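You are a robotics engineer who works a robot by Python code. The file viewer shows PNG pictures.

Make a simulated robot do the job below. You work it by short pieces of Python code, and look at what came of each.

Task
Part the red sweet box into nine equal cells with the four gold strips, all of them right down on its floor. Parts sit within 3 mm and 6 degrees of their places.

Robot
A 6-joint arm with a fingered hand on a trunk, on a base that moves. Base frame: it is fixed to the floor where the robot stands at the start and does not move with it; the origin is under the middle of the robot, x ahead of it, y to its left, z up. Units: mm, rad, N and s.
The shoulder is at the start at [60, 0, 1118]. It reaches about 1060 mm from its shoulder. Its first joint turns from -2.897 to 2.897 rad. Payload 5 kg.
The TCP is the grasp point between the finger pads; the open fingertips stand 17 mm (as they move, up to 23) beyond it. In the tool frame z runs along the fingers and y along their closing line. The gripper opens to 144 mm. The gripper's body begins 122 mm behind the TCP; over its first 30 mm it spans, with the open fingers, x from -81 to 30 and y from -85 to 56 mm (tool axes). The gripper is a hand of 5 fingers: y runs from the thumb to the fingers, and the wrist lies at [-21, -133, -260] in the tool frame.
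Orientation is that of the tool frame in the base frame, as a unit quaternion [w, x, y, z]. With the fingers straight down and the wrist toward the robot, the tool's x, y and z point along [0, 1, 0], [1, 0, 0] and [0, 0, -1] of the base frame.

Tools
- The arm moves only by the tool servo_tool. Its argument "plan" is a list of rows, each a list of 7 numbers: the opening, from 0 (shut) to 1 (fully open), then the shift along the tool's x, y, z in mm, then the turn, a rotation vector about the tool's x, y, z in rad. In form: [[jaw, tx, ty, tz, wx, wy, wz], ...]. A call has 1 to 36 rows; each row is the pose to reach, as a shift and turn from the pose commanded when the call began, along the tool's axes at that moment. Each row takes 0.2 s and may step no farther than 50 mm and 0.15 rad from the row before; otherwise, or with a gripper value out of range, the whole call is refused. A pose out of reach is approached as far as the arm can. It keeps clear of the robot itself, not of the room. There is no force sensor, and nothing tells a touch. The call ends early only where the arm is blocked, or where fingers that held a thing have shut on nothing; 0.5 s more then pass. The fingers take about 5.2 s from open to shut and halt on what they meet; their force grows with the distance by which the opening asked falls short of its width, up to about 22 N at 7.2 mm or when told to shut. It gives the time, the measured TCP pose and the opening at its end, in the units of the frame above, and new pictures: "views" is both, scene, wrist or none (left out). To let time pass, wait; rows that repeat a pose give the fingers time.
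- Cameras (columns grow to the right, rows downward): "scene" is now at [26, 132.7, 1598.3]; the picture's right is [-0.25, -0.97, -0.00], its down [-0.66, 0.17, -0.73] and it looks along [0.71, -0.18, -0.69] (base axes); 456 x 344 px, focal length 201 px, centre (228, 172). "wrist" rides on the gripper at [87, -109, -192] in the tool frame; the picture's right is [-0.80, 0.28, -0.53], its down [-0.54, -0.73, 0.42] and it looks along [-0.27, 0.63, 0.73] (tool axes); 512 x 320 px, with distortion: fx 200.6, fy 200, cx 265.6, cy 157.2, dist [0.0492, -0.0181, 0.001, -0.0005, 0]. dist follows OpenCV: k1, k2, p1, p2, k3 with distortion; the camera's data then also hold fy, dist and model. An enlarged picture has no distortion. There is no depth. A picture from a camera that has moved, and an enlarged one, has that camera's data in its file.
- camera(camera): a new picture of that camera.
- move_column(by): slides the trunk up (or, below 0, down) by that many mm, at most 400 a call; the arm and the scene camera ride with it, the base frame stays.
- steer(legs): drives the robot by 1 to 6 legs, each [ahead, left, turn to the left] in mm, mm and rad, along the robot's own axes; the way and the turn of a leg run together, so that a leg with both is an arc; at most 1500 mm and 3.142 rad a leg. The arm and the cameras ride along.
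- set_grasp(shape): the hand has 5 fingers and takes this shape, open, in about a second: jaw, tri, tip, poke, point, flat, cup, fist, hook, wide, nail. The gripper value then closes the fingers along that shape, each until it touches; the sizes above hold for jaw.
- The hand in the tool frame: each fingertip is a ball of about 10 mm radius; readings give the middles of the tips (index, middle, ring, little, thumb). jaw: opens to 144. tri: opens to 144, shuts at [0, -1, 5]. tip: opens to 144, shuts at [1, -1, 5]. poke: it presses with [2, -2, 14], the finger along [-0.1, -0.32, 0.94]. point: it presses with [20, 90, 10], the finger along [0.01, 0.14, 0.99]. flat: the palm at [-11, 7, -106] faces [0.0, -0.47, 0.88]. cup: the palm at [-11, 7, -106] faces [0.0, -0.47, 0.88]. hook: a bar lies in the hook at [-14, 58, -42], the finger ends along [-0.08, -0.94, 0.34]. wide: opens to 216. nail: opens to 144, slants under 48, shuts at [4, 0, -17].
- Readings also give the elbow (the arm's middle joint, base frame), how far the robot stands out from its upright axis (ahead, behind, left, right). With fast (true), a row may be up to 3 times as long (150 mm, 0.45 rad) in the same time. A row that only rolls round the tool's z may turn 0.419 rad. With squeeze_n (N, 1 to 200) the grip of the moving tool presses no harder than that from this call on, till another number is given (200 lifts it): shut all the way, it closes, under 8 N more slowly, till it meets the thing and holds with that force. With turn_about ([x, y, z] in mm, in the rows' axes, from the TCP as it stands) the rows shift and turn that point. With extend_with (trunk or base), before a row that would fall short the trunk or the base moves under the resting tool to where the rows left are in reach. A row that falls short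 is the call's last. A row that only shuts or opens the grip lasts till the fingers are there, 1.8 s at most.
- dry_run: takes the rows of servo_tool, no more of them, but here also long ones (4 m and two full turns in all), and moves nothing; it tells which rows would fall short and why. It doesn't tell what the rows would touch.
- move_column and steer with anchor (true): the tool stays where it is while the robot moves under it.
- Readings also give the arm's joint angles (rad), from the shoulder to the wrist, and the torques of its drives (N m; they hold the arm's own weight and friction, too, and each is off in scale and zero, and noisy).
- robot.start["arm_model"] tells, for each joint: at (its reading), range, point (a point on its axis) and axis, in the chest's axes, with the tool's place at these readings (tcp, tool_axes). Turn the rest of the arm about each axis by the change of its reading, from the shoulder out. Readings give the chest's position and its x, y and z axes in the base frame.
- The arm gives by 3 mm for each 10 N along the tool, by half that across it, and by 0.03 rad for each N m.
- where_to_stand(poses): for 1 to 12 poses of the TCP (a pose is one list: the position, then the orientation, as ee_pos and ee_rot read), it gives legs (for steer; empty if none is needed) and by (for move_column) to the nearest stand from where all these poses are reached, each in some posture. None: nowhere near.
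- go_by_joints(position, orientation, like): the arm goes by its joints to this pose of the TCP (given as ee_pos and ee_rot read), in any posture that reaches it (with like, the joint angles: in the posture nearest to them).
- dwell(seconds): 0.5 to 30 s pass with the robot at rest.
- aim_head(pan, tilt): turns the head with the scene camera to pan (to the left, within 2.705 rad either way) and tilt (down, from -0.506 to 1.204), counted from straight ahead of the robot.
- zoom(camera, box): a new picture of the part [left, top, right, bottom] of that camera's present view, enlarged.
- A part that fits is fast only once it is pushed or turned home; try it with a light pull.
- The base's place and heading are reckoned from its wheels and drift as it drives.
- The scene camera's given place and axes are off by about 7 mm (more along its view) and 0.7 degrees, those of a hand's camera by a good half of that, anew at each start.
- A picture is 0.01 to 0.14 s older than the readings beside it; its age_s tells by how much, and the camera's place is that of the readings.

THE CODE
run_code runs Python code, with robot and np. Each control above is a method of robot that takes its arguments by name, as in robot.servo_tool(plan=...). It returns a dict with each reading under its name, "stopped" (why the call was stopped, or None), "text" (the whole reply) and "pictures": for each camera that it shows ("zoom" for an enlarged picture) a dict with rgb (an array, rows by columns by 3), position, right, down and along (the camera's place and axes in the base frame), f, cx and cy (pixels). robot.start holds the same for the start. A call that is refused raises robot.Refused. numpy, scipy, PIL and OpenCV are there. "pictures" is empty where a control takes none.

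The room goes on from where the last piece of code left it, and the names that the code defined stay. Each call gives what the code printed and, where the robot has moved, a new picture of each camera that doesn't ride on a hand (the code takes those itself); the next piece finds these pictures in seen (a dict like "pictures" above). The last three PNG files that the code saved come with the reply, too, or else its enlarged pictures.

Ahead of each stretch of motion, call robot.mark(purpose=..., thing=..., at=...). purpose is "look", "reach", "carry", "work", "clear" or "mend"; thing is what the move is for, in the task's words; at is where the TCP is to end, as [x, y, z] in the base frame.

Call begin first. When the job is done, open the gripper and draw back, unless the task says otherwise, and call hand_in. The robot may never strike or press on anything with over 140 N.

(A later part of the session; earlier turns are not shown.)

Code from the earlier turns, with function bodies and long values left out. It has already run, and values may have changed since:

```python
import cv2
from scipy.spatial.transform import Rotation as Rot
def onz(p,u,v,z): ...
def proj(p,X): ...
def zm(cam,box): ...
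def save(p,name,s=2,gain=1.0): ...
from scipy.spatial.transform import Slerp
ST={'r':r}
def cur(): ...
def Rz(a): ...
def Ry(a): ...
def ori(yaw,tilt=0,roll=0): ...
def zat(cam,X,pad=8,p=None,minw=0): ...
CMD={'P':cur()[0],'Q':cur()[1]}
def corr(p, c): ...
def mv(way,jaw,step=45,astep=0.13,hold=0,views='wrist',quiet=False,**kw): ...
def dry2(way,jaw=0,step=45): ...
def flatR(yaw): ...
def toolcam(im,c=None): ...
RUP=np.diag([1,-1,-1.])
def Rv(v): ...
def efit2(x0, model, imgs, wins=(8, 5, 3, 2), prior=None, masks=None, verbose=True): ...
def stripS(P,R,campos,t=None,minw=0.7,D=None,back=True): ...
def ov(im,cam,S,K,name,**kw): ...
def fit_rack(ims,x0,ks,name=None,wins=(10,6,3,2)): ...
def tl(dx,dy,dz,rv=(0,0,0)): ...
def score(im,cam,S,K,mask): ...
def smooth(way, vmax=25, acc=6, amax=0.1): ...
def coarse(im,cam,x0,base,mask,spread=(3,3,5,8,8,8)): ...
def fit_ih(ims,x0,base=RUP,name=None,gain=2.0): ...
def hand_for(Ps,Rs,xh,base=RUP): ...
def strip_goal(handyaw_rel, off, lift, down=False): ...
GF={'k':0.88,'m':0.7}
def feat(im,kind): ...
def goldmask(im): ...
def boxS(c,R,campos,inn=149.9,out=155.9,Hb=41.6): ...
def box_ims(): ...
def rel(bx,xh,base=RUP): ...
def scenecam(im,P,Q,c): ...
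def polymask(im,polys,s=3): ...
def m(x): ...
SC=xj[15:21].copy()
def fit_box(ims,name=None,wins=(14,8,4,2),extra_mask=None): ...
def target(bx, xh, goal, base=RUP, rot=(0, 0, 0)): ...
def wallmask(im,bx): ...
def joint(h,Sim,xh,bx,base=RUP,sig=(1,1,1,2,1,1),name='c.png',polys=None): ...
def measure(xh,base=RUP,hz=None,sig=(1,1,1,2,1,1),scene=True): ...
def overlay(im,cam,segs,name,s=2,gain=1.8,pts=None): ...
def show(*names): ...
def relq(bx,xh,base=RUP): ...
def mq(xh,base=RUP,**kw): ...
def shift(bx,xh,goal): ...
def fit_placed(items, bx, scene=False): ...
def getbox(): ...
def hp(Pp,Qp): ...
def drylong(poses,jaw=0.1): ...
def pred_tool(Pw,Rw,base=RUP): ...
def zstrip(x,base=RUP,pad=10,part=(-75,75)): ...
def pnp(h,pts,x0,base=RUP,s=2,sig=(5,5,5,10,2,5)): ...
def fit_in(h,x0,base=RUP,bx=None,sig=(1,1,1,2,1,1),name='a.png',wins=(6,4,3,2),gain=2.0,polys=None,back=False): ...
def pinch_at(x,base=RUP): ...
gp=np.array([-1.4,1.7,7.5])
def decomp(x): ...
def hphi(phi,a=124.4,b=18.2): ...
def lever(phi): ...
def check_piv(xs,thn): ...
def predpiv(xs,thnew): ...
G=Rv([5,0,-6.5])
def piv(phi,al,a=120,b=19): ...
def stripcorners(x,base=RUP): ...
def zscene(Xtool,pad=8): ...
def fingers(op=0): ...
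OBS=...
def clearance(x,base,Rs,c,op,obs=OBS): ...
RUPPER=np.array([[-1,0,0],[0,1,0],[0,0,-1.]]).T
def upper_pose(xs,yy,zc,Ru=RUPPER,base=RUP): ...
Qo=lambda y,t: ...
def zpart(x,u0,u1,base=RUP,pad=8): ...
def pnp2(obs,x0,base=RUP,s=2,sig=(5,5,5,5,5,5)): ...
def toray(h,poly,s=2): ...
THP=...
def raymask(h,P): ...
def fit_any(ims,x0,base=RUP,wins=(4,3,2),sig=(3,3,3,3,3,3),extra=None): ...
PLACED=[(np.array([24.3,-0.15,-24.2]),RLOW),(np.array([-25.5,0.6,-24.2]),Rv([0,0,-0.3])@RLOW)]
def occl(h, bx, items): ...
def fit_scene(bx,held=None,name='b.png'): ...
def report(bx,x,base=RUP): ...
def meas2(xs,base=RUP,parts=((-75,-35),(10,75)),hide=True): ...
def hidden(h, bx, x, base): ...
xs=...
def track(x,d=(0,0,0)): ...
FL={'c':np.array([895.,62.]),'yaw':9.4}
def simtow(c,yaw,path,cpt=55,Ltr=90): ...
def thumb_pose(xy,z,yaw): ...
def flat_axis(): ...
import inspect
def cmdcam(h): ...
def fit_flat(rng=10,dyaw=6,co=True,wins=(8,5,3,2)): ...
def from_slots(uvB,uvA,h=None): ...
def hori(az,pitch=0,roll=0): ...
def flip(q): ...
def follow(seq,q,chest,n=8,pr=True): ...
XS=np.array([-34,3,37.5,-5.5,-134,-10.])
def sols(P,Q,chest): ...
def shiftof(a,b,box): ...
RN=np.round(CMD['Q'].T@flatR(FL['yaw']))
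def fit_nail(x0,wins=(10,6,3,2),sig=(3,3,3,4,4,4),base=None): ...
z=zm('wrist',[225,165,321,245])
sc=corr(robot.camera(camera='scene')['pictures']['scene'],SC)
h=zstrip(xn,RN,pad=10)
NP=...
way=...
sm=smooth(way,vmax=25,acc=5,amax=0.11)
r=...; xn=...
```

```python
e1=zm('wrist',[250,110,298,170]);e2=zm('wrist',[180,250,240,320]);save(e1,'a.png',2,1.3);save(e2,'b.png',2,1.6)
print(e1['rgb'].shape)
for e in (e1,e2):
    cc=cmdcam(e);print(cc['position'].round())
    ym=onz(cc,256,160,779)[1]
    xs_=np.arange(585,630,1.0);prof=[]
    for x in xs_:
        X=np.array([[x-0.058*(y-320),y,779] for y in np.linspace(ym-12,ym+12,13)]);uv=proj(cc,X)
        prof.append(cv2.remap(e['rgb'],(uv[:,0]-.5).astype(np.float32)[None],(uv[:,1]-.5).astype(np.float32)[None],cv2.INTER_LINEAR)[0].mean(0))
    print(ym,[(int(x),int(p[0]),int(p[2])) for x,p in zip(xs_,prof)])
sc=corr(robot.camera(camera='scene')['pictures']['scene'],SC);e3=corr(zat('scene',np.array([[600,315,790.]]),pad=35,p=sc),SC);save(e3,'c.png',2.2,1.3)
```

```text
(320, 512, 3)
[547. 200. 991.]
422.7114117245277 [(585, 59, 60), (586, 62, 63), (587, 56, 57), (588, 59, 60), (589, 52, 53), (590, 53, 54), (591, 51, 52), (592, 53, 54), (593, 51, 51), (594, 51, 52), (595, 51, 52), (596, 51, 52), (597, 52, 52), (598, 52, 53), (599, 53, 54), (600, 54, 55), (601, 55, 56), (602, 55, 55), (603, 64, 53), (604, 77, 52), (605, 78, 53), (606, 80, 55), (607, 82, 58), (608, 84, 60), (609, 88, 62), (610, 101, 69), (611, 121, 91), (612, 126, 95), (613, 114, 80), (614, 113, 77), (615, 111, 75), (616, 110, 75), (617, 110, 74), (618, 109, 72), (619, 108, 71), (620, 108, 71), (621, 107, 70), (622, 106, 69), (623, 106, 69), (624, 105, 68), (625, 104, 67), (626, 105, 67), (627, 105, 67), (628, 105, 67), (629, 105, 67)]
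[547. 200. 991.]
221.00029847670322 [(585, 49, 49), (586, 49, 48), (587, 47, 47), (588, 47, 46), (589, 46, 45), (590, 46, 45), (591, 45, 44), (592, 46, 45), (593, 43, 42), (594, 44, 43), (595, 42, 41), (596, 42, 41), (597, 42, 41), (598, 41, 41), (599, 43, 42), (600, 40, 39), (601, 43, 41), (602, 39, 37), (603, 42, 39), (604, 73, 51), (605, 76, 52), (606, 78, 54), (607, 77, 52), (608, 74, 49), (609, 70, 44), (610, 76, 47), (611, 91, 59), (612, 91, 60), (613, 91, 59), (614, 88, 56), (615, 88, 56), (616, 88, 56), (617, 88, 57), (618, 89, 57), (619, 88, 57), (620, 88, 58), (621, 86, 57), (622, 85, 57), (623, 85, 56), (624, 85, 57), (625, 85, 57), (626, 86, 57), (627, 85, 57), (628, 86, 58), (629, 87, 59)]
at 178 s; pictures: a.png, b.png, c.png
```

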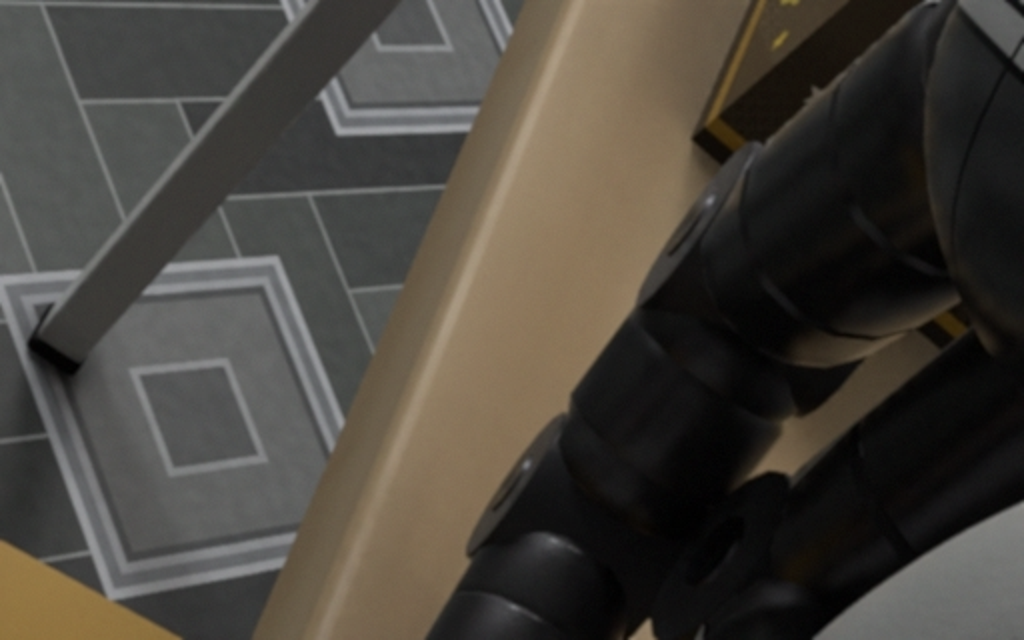

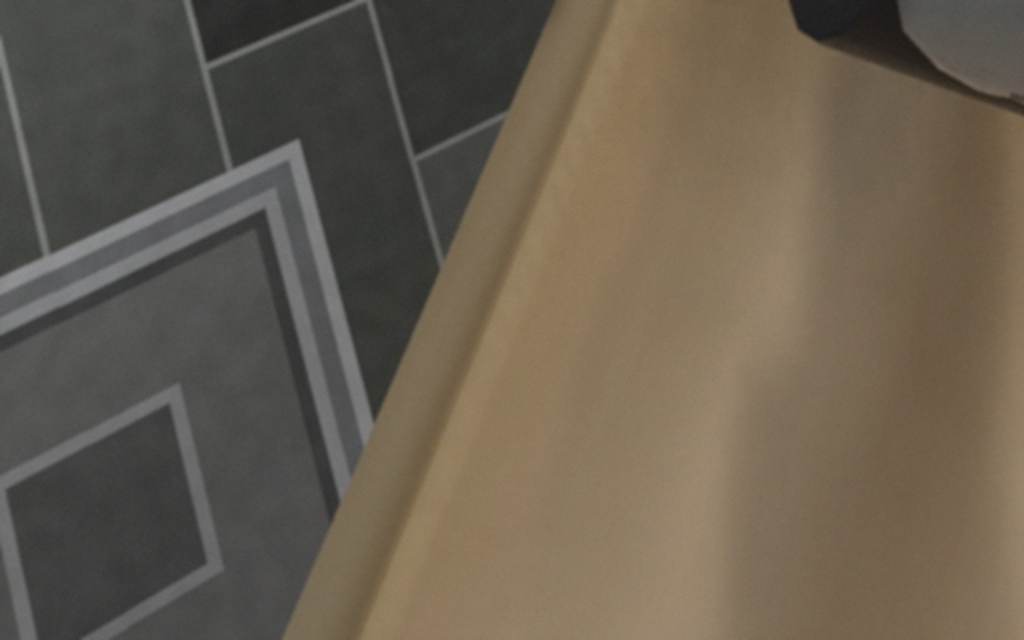

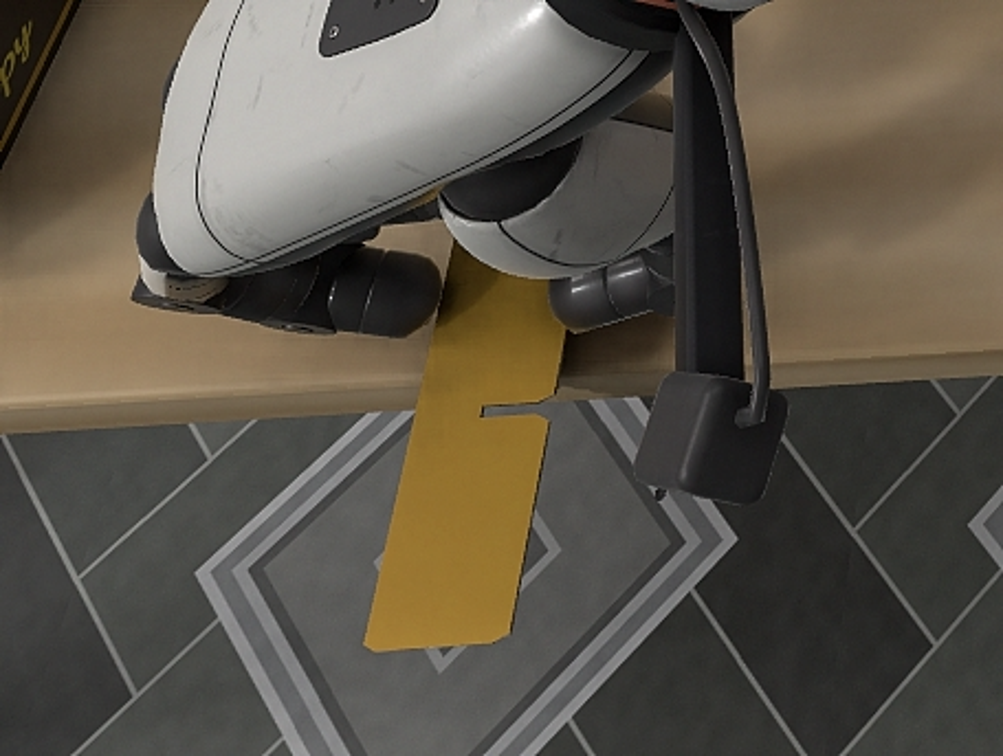

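```python
P1=np.array([626,315,0.])
robot.mark(purpose='carry',thing='fallen gold strip',at=[626.,315.,776.])
r=mv([(P1+[0,0,z_],CMD['Q']) for z_ in (790,783,778.5,776)],0.0)
xn=fit_nail(xn);show('a')
e3=corr(zat('scene',np.array([[600,315,790.]]),pad=35,p=sc),SC);save(e3,'c.png',2.2,1.3)
```

```text
t 179.0 rows 4 pos [625.0, 314.4, 775.8] dP [-1.  -0.6 -0.2] dR [ 0.    0.   -0.09] open 29.4 stopped None
  idx [3.7, 24.8, -16.0] thumb [2.8, -27.4, -18.0] q [-0.93, 0.199, 0.0, 2.372, 1.347, 0.461, -2.159] tq [-3.46, -19.6, 1.04, -12.01, 0.89, 1.22, 0.2]
n 207 med 0.216 inl 0.87
[ 2.37  0.01 -4.71 -0.92 -2.88 -0.61]
at 179 s; pictures: scene, a.png, c.png
```

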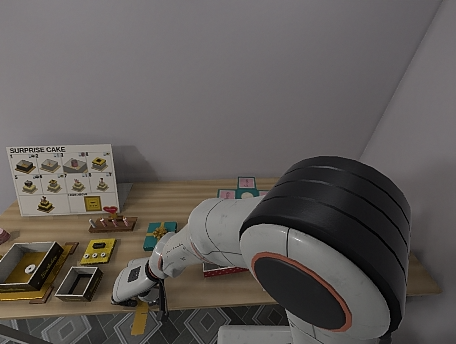

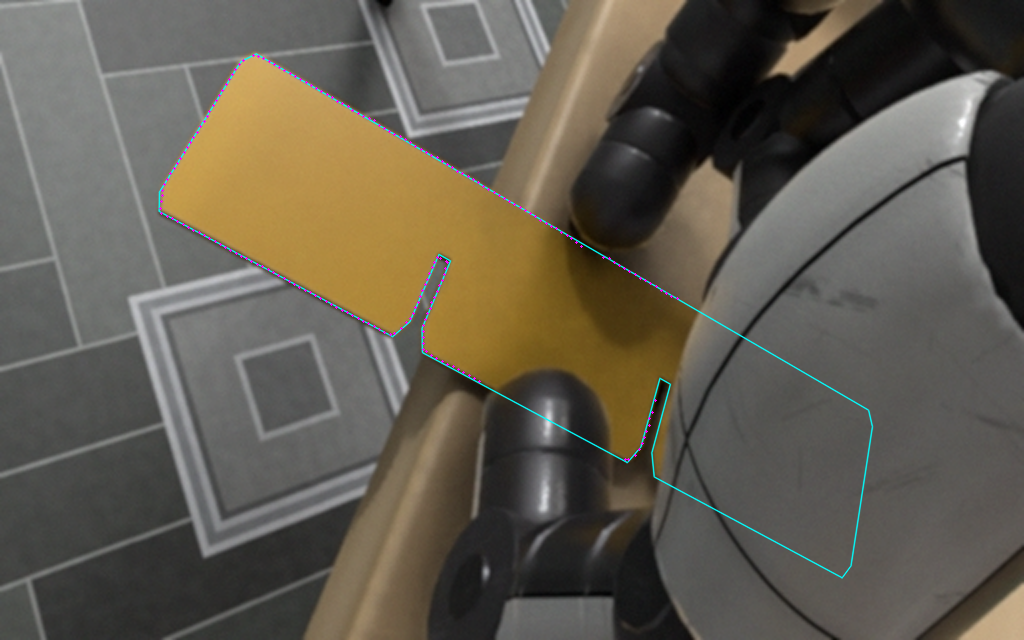

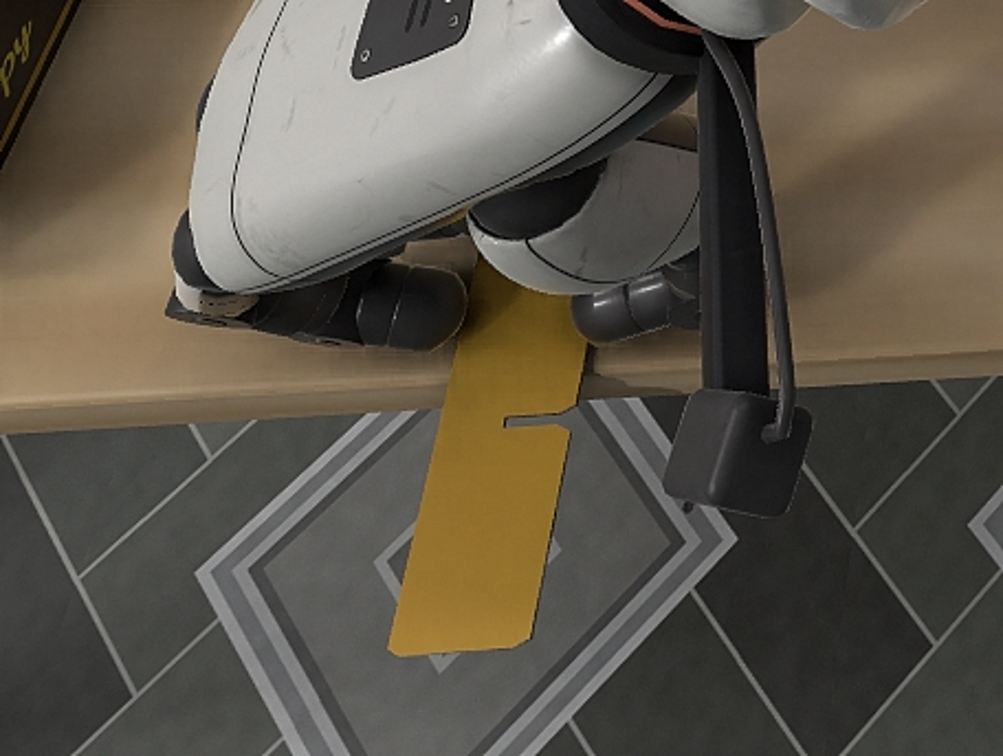

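```python
Cs=CMD['P']+CMD['Q']@xn[:3];FL.update(c=Cs[:2],yaw=93.9,z=Cs[2]-0.6)
robot.mark(purpose='clear',thing='fallen gold strip',at=[626.,315.,825.])
r=mv([(CMD['P'],CMD['Q'])],0.32,views='none')
r=mv([(P1+[0,0,z_],CMD['Q']) for z_ in (782,798,825)],0.32)
fit_flat(co=False);show('a')
```

```text
t 180.5 rows 1 pos [625.0, 314.6, 776.0] dP [-1.  -0.4  0. ] dR [ 0.11  0.   -0.09] open 44.5 stopped None
  idx [2.1, 33.5, -17.3] thumb [1.9, -36.1, -17.9] q [-0.93, 0.199, 0.0, 2.372, 1.347, 0.461, -2.159] tq [-3.18, -19.91, 1.2, -12.2, 0.8, 1.25, 0.13]
t 181.6 rows 3 pos [625.3, 316.3, 823.5] dP [-0.7  1.3 -1.5] dR [ 0.12 -0.11 -0.21] open 44.5 stopped None
  idx [2.1, 33.5, -17.3] thumb [1.9, -36.1, -17.9] q [-0.934, 0.079, 0.0, 2.356, 1.044, 0.497, -1.845] tq [-3.61, -18.57, 1.1, -14.26, 0.93, 0.78, 0.22]
n 99 med 0.088 inl 0.97
flat [623.41 313.52  93.49 780.16   0.01  -0.01] thumb along/across -3.7 -24.0
at 182 s; pictures: scene, a.png
```

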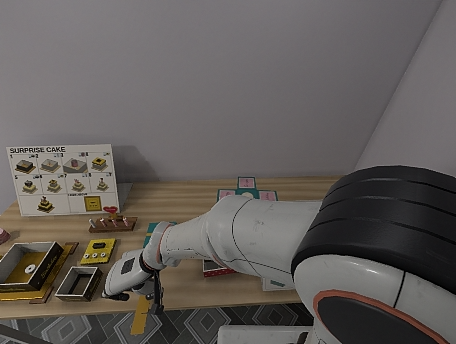

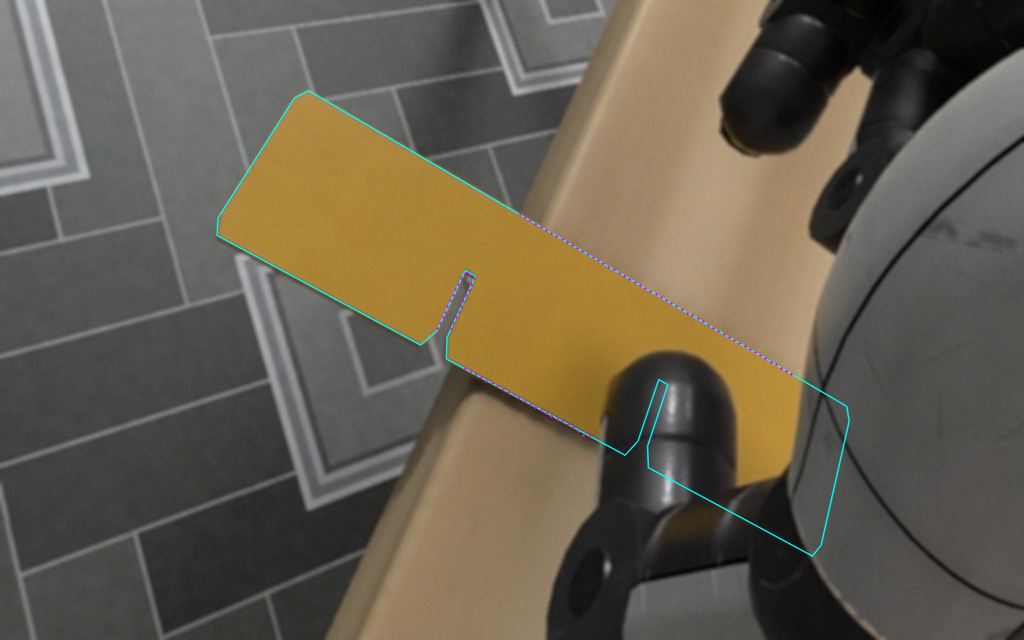

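```python
print(RUP,RUPPER,pinch_at(XS),decomp(XS)[1],np.degrees(Rot.from_matrix(decomp(XS)[0]).as_rotvec()),np.degrees(Rot.from_matrix(G).as_rotvec()),gp, xs if 'xs' in globals() else None)
def inhand(th,u,hh,Gm=None):
    Gm=G if Gm is None else Gm
    R=Gm@Ry(-th);p=gp-R@RUP@np.array([u,0,hh]);return np.r_[p,np.degrees(Rot.from_matrix(R).as_rotvec())]
def strip_world():
    a=np.r_[flat_axis(),0];u=-a;hx=np.array([-a[1],a[0],0]);return np.r_[FL['c'],FL['z']],np.stack([u,np.cross(hx,u),hx],1)
print(strip_world()[1],flatR(FL['yaw']))
xd=inhand(138,-46,-3);print(xd)
Pg,Qg=hand_for(*strip_world(),xd);print(Pg,Qg,'wrist',Pg+Qg@[-21,-133,-260])
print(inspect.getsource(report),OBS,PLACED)
```

```text
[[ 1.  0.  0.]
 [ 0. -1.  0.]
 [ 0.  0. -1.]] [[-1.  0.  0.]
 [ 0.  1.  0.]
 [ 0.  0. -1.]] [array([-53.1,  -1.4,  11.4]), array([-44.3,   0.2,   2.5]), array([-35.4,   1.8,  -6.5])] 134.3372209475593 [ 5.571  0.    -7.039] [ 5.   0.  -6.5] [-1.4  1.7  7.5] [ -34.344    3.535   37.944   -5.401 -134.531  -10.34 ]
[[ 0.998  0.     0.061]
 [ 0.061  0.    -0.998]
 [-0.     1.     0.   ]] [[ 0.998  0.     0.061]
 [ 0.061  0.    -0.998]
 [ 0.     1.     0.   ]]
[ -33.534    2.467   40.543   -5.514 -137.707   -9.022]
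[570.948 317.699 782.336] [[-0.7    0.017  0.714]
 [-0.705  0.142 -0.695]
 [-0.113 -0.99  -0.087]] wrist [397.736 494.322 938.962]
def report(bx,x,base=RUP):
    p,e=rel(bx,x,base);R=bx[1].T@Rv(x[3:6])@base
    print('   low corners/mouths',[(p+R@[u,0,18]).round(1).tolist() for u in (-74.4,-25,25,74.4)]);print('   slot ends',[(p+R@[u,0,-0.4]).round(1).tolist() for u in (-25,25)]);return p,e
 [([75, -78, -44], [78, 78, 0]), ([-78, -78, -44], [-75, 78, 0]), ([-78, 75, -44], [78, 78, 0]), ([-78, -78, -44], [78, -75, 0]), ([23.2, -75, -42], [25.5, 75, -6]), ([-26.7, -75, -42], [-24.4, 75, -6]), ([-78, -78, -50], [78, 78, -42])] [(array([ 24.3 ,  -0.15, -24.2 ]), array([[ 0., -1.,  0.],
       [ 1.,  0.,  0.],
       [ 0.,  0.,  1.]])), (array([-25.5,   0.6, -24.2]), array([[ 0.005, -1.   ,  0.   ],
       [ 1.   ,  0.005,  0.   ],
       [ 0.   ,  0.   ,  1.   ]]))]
at 182 s; pictures: none, as the robot has not moved
```

```python
def handpts(op):
    F=fingers(op);B=[(x,y,z,0) for x in np.linspace(-82,30,6) for y in (-60,0,30,58) for z in np.linspace(-184,-75,5)]
    C=[(x,y,z,11) for x,y,z in [(-37,-10,-75),(-52,-11,-86),(-37,15,-50),(-55,10,-62),(-38,42,-55),(-62,32,-65)]]
    return np.vstack([F[:,:4],B,C])
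RT=Rz(3.3);OT=np.array([610.5,320,779.])
ROOM={'table':([0,-900,-28],[600,900,0]),'dark':([20,155,0],[125,260,65]),'strip':([-62,-26,0],[88,11,2.3])}
def roomclear(P,Q,op):
    H=handpts(op);X=(H[:,:3]@Q.T+P-OT)@RT
    return {k:round(float((np.linalg.norm(X-np.clip(X,lo,hi),axis=1)-H[:,3]).min())) for k,(lo,hi) in ROOM.items()}
ap=np.array([Qg[0,2],Qg[1,2],0]);ap/=np.linalg.norm(ap);Ppre=Pg-58*ap
way=[([570,330,845],ori(102,0,18)),([532,358,830],ori(122,0,58)),(Ppre,Qg)]
sm=smooth(way,vmax=35,acc=12,amax=0.13);print(len(sm))
for i,(P,Q,_) in enumerate(sm): print(P.round(),roomclear(P,Q,max(1.4,10-0.38*i)))
print(roomclear(Pg,Qg,1.0))
dry2(sm+[(Pg,Qg)],0.14)
```

```text
15
[617. 317. 828.] {'table': 28, 'dark': 43, 'strip': 51}
[604. 321. 833.] {'table': 28, 'dark': 42, 'strip': 52}
[586. 326. 839.] {'table': 32, 'dark': 49, 'strip': 54}
[571. 331. 843.] {'table': 40, 'dark': 62, 'strip': 54}
[562. 336. 842.] {'table': 44, 'dark': 55, 'strip': 52}
[556. 340. 839.] {'table': 47, 'dark': 43, 'strip': 49}
[550. 345. 837.] {'table': 50, 'dark': 39, 'strip': 47}
[544. 349. 835.] {'table': 55, 'dark': 46, 'strip': 45}
[538. 354. 832.] {'table': 59, 'dark': 54, 'strip': 44}
[533. 357. 827.] {'table': 62, 'dark': 62, 'strip': 42}
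[531. 358. 817.] {'table': 59, 'dark': 66, 'strip': 39}
[531. 358. 806.] {'table': 57, 'dark': 73, 'strip': 38}
[530. 358. 795.] {'table': 55, 'dark': 81, 'strip': 38}
[530. 358. 787.] {'table': 53, 'dark': 86, 'strip': 40}
[529. 358. 782.] {'table': 52, 'dark': 88, 'strip': 39}
{'table': 14, 'dark': 65, 'strip': 4}
17 every row is in reach
at 182 s; pictures: scene
```

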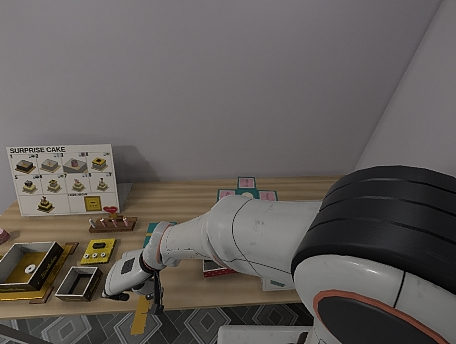

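```python
robot.mark(purpose='reach',thing='fallen gold strip',at=[float(v) for v in Pg])
r=robot.set_grasp(shape='tri');ST['r']=r
Ppre=Pg-52*ap
way=[([570,330,845],ori(102,0,18)),([532,358,830],ori(122,0,58)),(Ppre,Qg)]
sm=smooth(way,vmax=30,acc=8,amax=0.115);print(len(sm))
r=mv(sm,0.15,squeeze_n=8)
save(r['pictures']['wrist'],'b.png',2,1.3)
xp=pred_tool(*strip_world());print(xp)
h=zstrip(xp,pad=14);save(h,'a.png',2,1.4)
```

```text
18
t 186.5 rows 18 pos [534.1, 355.7, 781.3] dP [ 0.4  1.7 -1. ] dR [-0.22 -0.06 -0.33] open 22.3 stopped None
  idx [11.7, 21.0, 4.3] thumb [-0.6, -22.2, 4.1] q [-1.688, 0.976, 0.0, 1.333, -1.129, 1.84, -0.97] tq [-3.33, -34.28, 0.96, -11.15, -1.45, 1.16, 0.05]
[ -34.047   -2.026   92.346   -5.514 -137.707   -9.022]
at 186 s; pictures: scene, b.png, a.png
```

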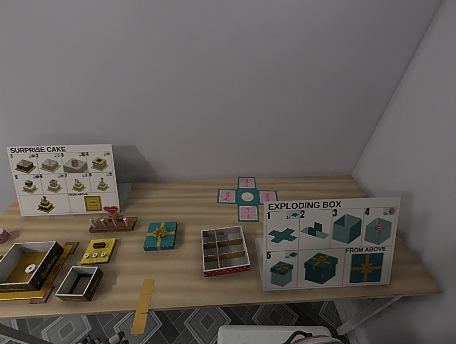

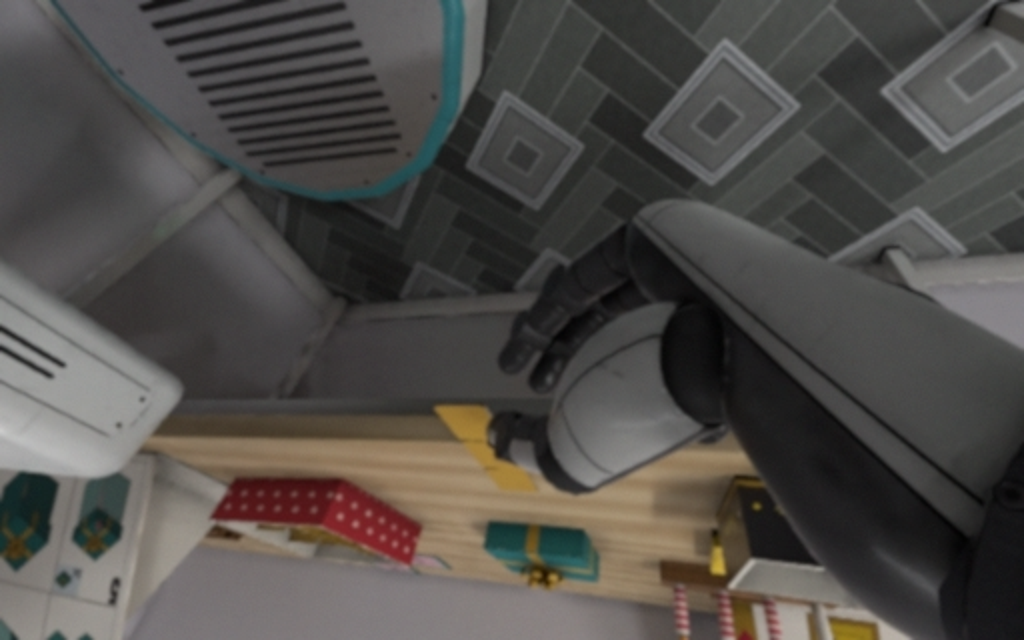

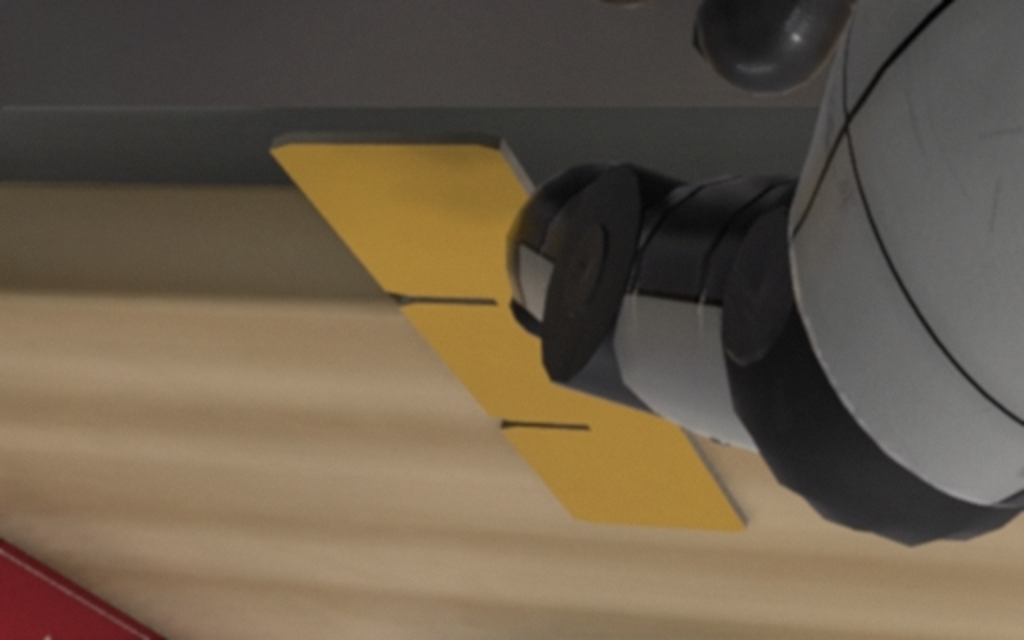

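```python
x1=fit_in(h,xp,sig=(4,4,4,0.7,0.7,0.7),wins=(16,10,6,3,2),gain=1.4);show('a')
Cs=CMD['P']+CMD['Q']@x1[:3];Rs=CMD['Q']@Rv(x1[3:6])@RUP;print(Cs,Rs,strip_world()[0])
print(hand_for(Cs,Rs,xd)[0],Pg)
```

```text
n 231 med 0.176 inl 0.84
[ -34.5    -3.48   93.33   -4.98 -138.19   -9.26] sd [0.15 0.15 0.41 0.03 0.05 0.1 ]
[624.4   312.957 781.57 ] [[ 0.998 -0.008  0.069]
 [ 0.069 -0.    -0.998]
 [ 0.009  1.     0.   ]] [623.409 313.524 780.16 ]
[571.892 316.726 783.301] [570.948 317.699 782.336]
at 186 s; pictures: a.png
```

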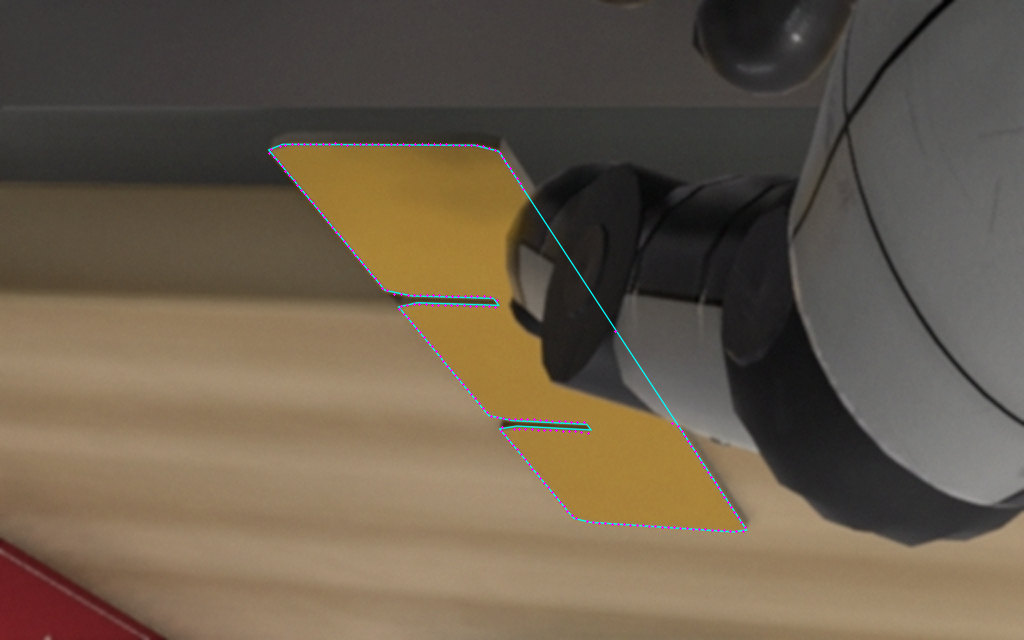

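```python
Pg=hand_for(Cs,Rs,xd)[0]+[0,0,0.8]
r=mv(smooth([(Pg,Qg)],vmax=15,acc=5),0.12)
xp=pred_tool(Cs,Rs);h=zstrip(xp,pad=14)
x1=fit_in(h,xp,sig=(3,3,3,0.7,0.7,0.7),wins=(12,8,5,3,2),gain=1.4);show('a');print(pinch_at(x1),decomp(x1)[1])
sc=corr(robot.camera(camera='scene')['pictures']['scene'],SC);e3=corr(zat('scene',np.array([[600,315,780.]]),pad=38,p=sc),SC);save(e3,'c.png',2.2,1.3)
```

```text
t 188.0 rows 6 pos [572.7, 315.9, 781.9] dP [ 0.8 -0.8 -2.2] dR [-0.06 -0.01 -0.11] open 16.9 stopped None
  idx [12.2, 19.9, 6.0] thumb [-0.3, -20.2, 4.3] q [-1.63, 0.878, 0.0, 1.52, -1.108, 1.707, -0.895] tq [-3.48, -32.45, 1.06, -9.85, -1.24, 1.07, 0.18]
n 94 med 0.122 inl 0.97
[ -33.29    2.77   39.6    -5.1  -138.13   -9.18] sd [0.13 0.16 0.32 0.06 0.05 0.13]
[array([-54.7,  -0.8,   5.6]), array([-45.2,   0.5,  -2.7]), array([-35.7,   1.9, -11.1])] 138.4153662630659
at 188 s; pictures: scene, a.png, c.png
```

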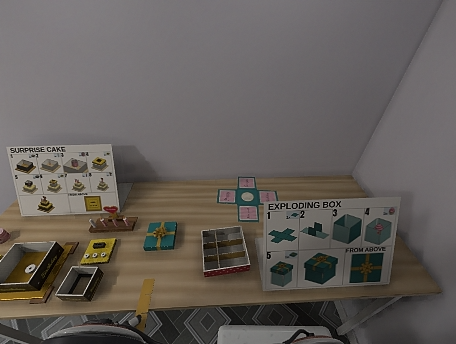

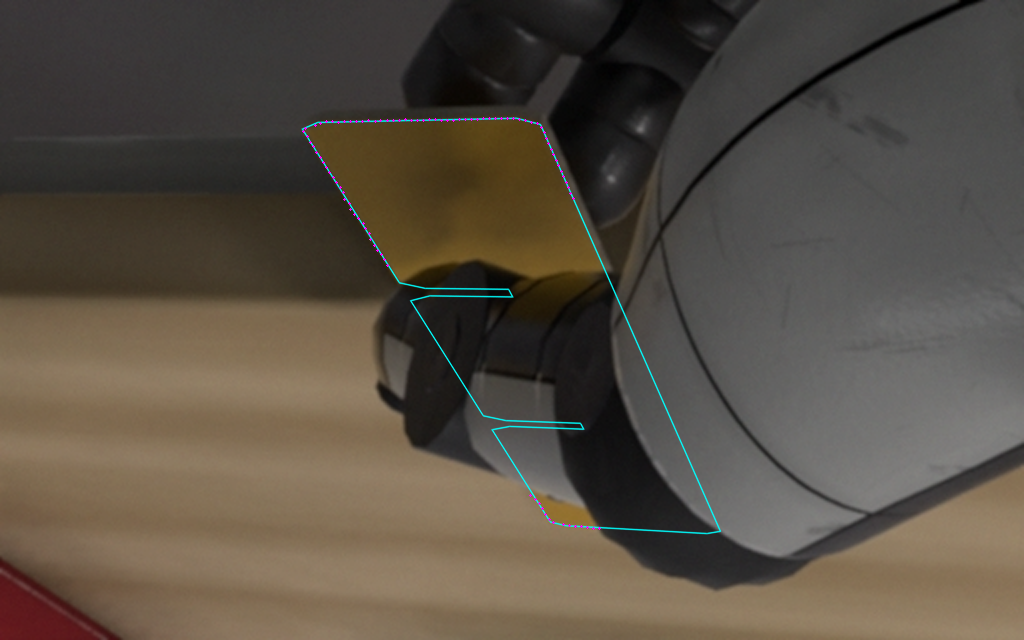

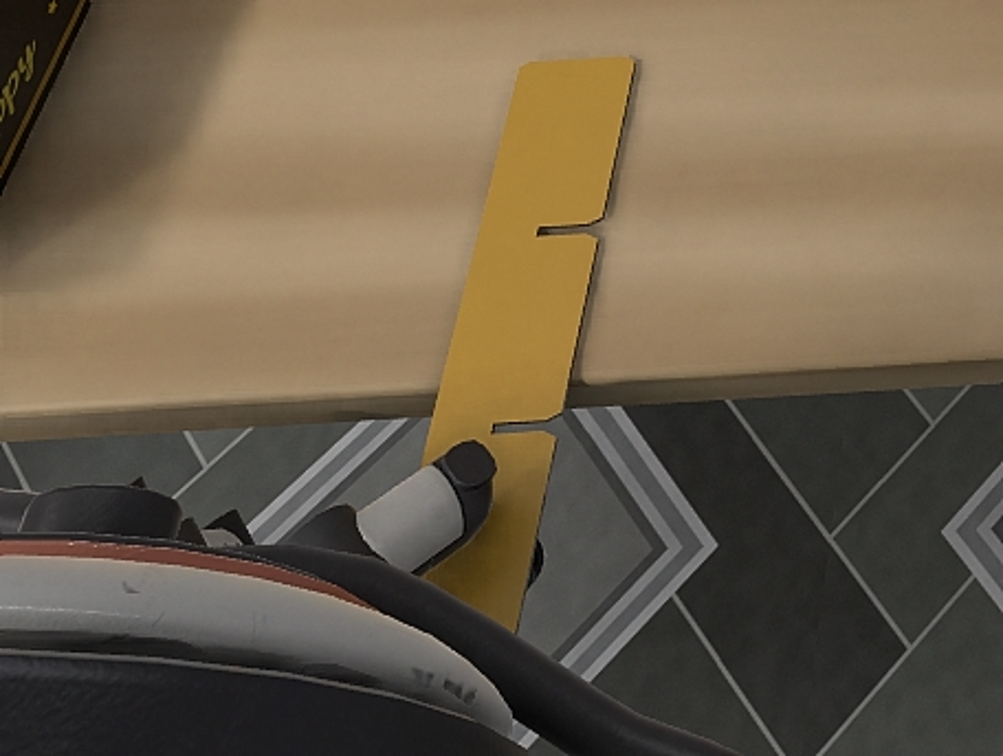

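```python
r=mv([(CMD['P'],CMD['Q'])],0.0,hold=2,squeeze_n=8);print(r['fingertips'])
h=zstrip(x1,pad=14)
x2=fit_in(h,x1,sig=(2,2,2,2,2,2),wins=(12,8,5,3,2),gain=1.6);show('a');print(pinch_at(x2),decomp(x2)[1])
e3=corr(zat('scene',np.array([[600,315,780.]]),pad=38,p=sc),SC);save(e3,'c.png',2.2,1.3)
```

```text
t 189.9 rows 3 pos [572.4, 316.2, 782.0] dP [ 0.5 -0.5 -2.1] dR [-0.14 -0.04 -0.15] open 0.0 stopped None
  idx [12.0, 7.7, 5.6] thumb [0.4, -10.0, 3.8] q [-1.632, 0.878, 0.0, 1.52, -1.108, 1.707, -0.895] tq [-3.45, -31.97, 1.17, -10.11, -1.26, 1.16, 0.15]
[[12.0, 7.7, 5.6], [-11.9, 9.9, 4.8], [-34.7, -8.5, -89.2], [-51.3, -9.0, -96.8], [0.4, -10.0, 3.8]]
n 126 med 0.132 inl 0.97
[ -32.99    0.34   40.45   -1.73 -137.39   -5.83] sd [0.13 0.14 0.29 0.04 0.04 0.12]
[array([-54.9,  -1.4,   5.5]), array([-45.6,  -0.8,  -3. ]), array([-36.2,  -0.2, -11.6])] 137.4826755851436
at 190 s; pictures: scene, a.png, c.png
```

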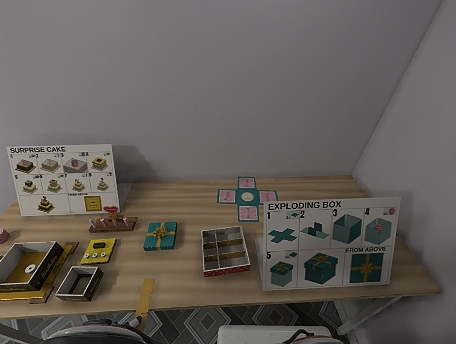

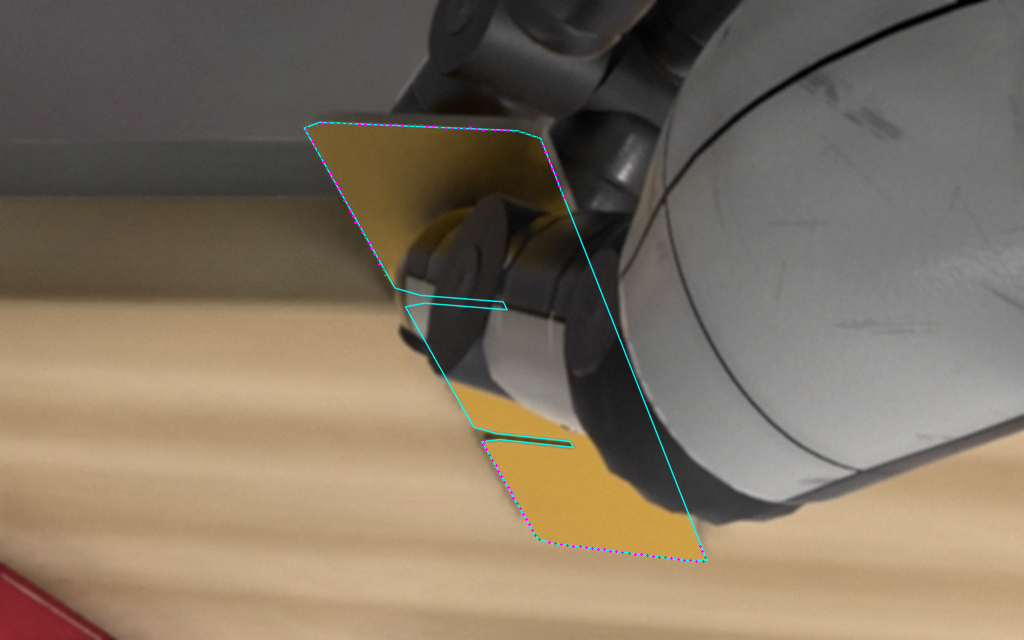

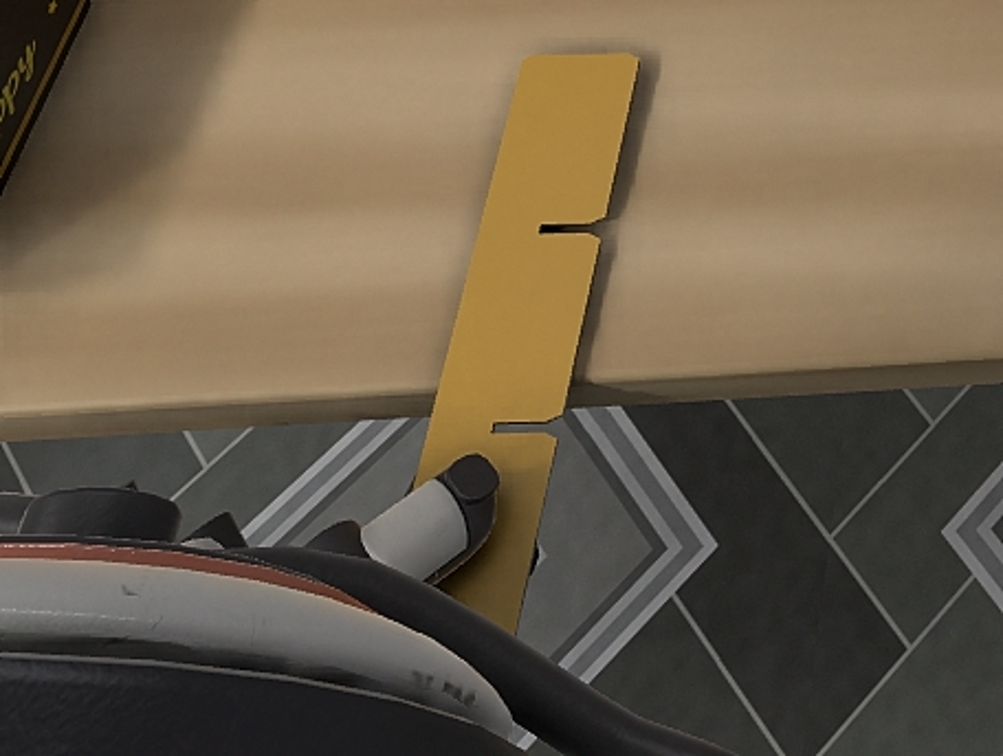

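```python
xs=x2.copy();Pi,Qi=upper_pose(xs,-24.8,0)
robot.mark(purpose='carry',thing='fourth gold strip',at=[float(v) for v in Pi])
Pb=cur()[0];r=robot.move_column(by=158);ST['r']=r;print(r['ee_pos'],r['chest position'],r['stopped'])
CMD['P']=CMD['P']+[0,0,158];print(cur()[0]-CMD['P'])
h=zstrip(xs,pad=14)
xs=fit_in(h,xs,sig=(2,2,2,2,2,2),wins=(12,8,5,3,2),gain=1.6);show('a');print(pinch_at(xs),decomp(xs)[1])
Pi,Qi=upper_pose(xs,-24.8,40);sl=Slerp([0,1],Rot.from_matrix([CMD['Q'],Qi]));print(np.degrees(Rot.from_matrix(CMD['Q'].T@Qi).magnitude()))
way=[([680,260,935],sl(0.25).as_matrix()),([800,130,915],sl(0.8).as_matrix()),(Pi+[0,0,25],Qi),(Pi,Qi)]
follow([(CMD['P'],CMD['Q'])]+way,np.array(r['joint angles']),np.array(r['chest position']))
sm=smooth(way,vmax=25,acc=5,amax=0.1);print(len(sm))
for P,Q,_ in sm[::3]: print(P.round(),'strip low',round(min((P+Q@(xs[:3]+Rv(xs[3:6])@RUP@[u,0,hh]))[2] for u in (-74,74) for hh in (-18,18))),'cam',(P+Q@[87,-109,-192]).round())
dry2(sm[:36],0)
```

```text
[571.1, 316.7, 938.9] [376.1, -107.9, 1177.5] None
[-0.792 -0.026 -3.201]
n 132 med 0.107 inl 0.98
[ -33.64   -0.74   40.78    0.39 -137.75   -4.79] sd [0.13 0.14 0.3  0.04 0.04 0.12]
[array([-55.7,  -1.2,   5.4]), array([-46.3,  -1. ,  -3.1]), array([-36.9,  -0.7, -11.6])] 137.80777387552013
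173.50079111194282
[572. 317. 942.] [-1.63  0.87  0.    1.53 -1.11  1.7  -0.9 ] err 0.0 min q6 1.7 wrist [ 399.  493. 1099.] elbow [ 418.  188. 1375.]
[680 260 935] [-1.37  1.08  0.    1.34 -1.42  2.07 -0.56] err 0.0 min q6 1.75 wrist [ 565.  512. 1030.] elbow [ 503.  216. 1311.]
[800 130 915] [-0.79  1.12  0.    1.18 -1.5   2.49  0.41] err 0.0 min q6 2.18 wrist [ 907.  366. 1052.] elbow [ 672.  131. 1297.]
[846.  54. 895.] [-0.55  0.95  0.    1.38 -1.14  2.12  1.12] err 0.0 min q6 2.12 wrist [ 975.  226. 1094.] elbow [ 701.   57. 1350.]
[846.  54. 870.] [-0.55  1.    0.    1.36 -1.12  2.08  1.15] err 0.0 min q6 2.08 wrist [ 975.  226. 1069.] elbow [ 707.   61. 1335.]
36
[575. 315. 942.] strip low 937 cam [ 375.  374. 1054.]
[601. 302. 940.] strip low 933 cam [ 397.  386. 1030.]
[642. 280. 938.] strip low 924 cam [447. 405. 990.]
[681. 258. 935.] strip low 916 cam [510. 422. 955.]
[703. 235. 931.] strip low 908 cam [570. 432. 926.]
[724. 212. 928.] strip low 900 cam [639. 433. 907.]
[745. 189. 924.] strip low 893 cam [714. 423. 898.]
[766. 166. 921.] strip low 888 cam [791. 402. 900.]
[787. 144. 917.] strip low 884 cam [864. 368. 912.]
[809. 115. 911.] strip low 880 cam [931. 318. 932.]
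[831.  78. 902.] strip low 873 cam [986. 250. 955.]
[845.  55. 885.] strip low 860 cam [1015.  202.  962.]
36 every row is in reach
at 192 s; pictures: scene, a.png
```

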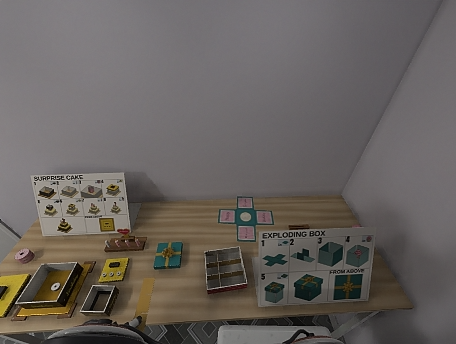

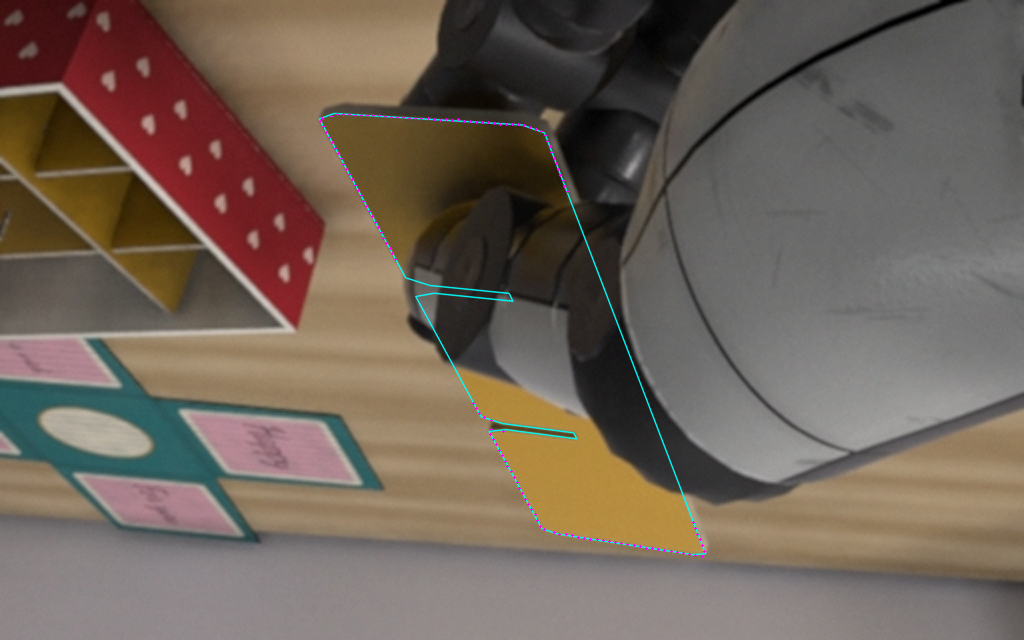

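```python
def dip(Q,deg):
    d=Q@np.array([-30,120,225.]);ax=np.cross(d,[0,0,-1]);return Rot.from_rotvec(ax/np.linalg.norm(ax)*np.radians(deg)).as_matrix()@Q
Pi,Qi=upper_pose(xs,-24.8,38)
way=[([660,275,938],dip(sl(0.2).as_matrix(),10)),([735,205,928],dip(sl(0.5).as_matrix(),17)),([800,130,915],dip(sl(0.8).as_matrix(),10)),(Pi+[0,0,22],Qi),(Pi,Qi)]
follow([(CMD['P'],CMD['Q'])]+way,np.array(r['joint angles']),np.array(r['chest position']))
sm=smooth(way,vmax=25,acc=5,amax=0.104);print(len(sm),min((P+Q@[87,-109,-192])[2] for P,Q,_ in sm))
if len(sm)<=36 and dry2(sm,0):
    r=mv(sm,0.0)
    GF.update(k=0.88,m=0.7)
    h=zstrip(xs,pad=14)
    xs=fit_in(h,xs,sig=(2,2,2,3,3,3),wins=(14,10,6,3,2),gain=1.6);show('a');print(pinch_at(xs),decomp(xs)[1])
    save(r['pictures']['wrist'],'b.png',2,1.3)
```

```text
[572. 317. 942.] [-1.63  0.87  0.    1.53 -1.11  1.7  -0.9 ] err 0.0 min q6 1.7 wrist [ 399.  493. 1099.] elbow [ 418.  188. 1375.]
[660 275 938] [-1.4   0.92  0.    1.47 -1.19  1.8  -0.55] err 0.0 min q6 1.72 wrist [ 542.  497. 1087.] elbow [ 488.  193. 1361.]
[735 205 928] [-1.08  0.96  0.    1.39 -1.24  1.99  0.05] err 0.0 min q6 1.83 wrist [ 733.  450. 1088.] elbow [ 582.  169. 1349.]
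[800 130 915] [-0.77  0.97  0.    1.35 -1.23  2.17  0.68] err 0.0 min q6 2.03 wrist [ 895.  341. 1095.] elbow [ 660.  112. 1346.]
[846.  54. 890.] [-0.55  0.96  0.    1.38 -1.14  2.11  1.12] err 0.0 min q6 2.11 wrist [ 975.  226. 1089.] elbow [ 702.   58. 1347.]
[846.  54. 868.] [-0.55  1.01  0.    1.36 -1.12  2.07  1.16] err 0.0 min q6 2.07 wrist [ 975.  226. 1067.] elbow [ 708.   61. 1334.]
35 945.5371137465286
35 every row is in reach
t 199.5 rows 35 pos [845.9, 55.9, 867.2] dP [ 0.1  1.7 -1.2] dR [-0.48 -0.13  0.43] open 0.0 stopped None
  idx [12.0, 7.7, 5.6] thumb [1.0, -11.0, 4.2] q [-0.56, 1.004, 0.0, 1.367, -1.122, 2.08, 1.157] tq [-3.45, -33.47, 0.74, -9.77, -1.1, 1.38, 0.37]
n 128 med 0.158 inl 0.99
[ -33.66   -1.57   39.34    1.03 -138.65   -4.59] sd [0.14 0.15 0.31 0.05 0.04 0.13]
[array([-54.9,  -1.7,   5.6]), array([-45.3,  -1.6,  -2.8]), array([-35.8,  -1.4, -11.1])] 138.71021789870292
at 200 s; pictures: scene, a.png, b.png
```

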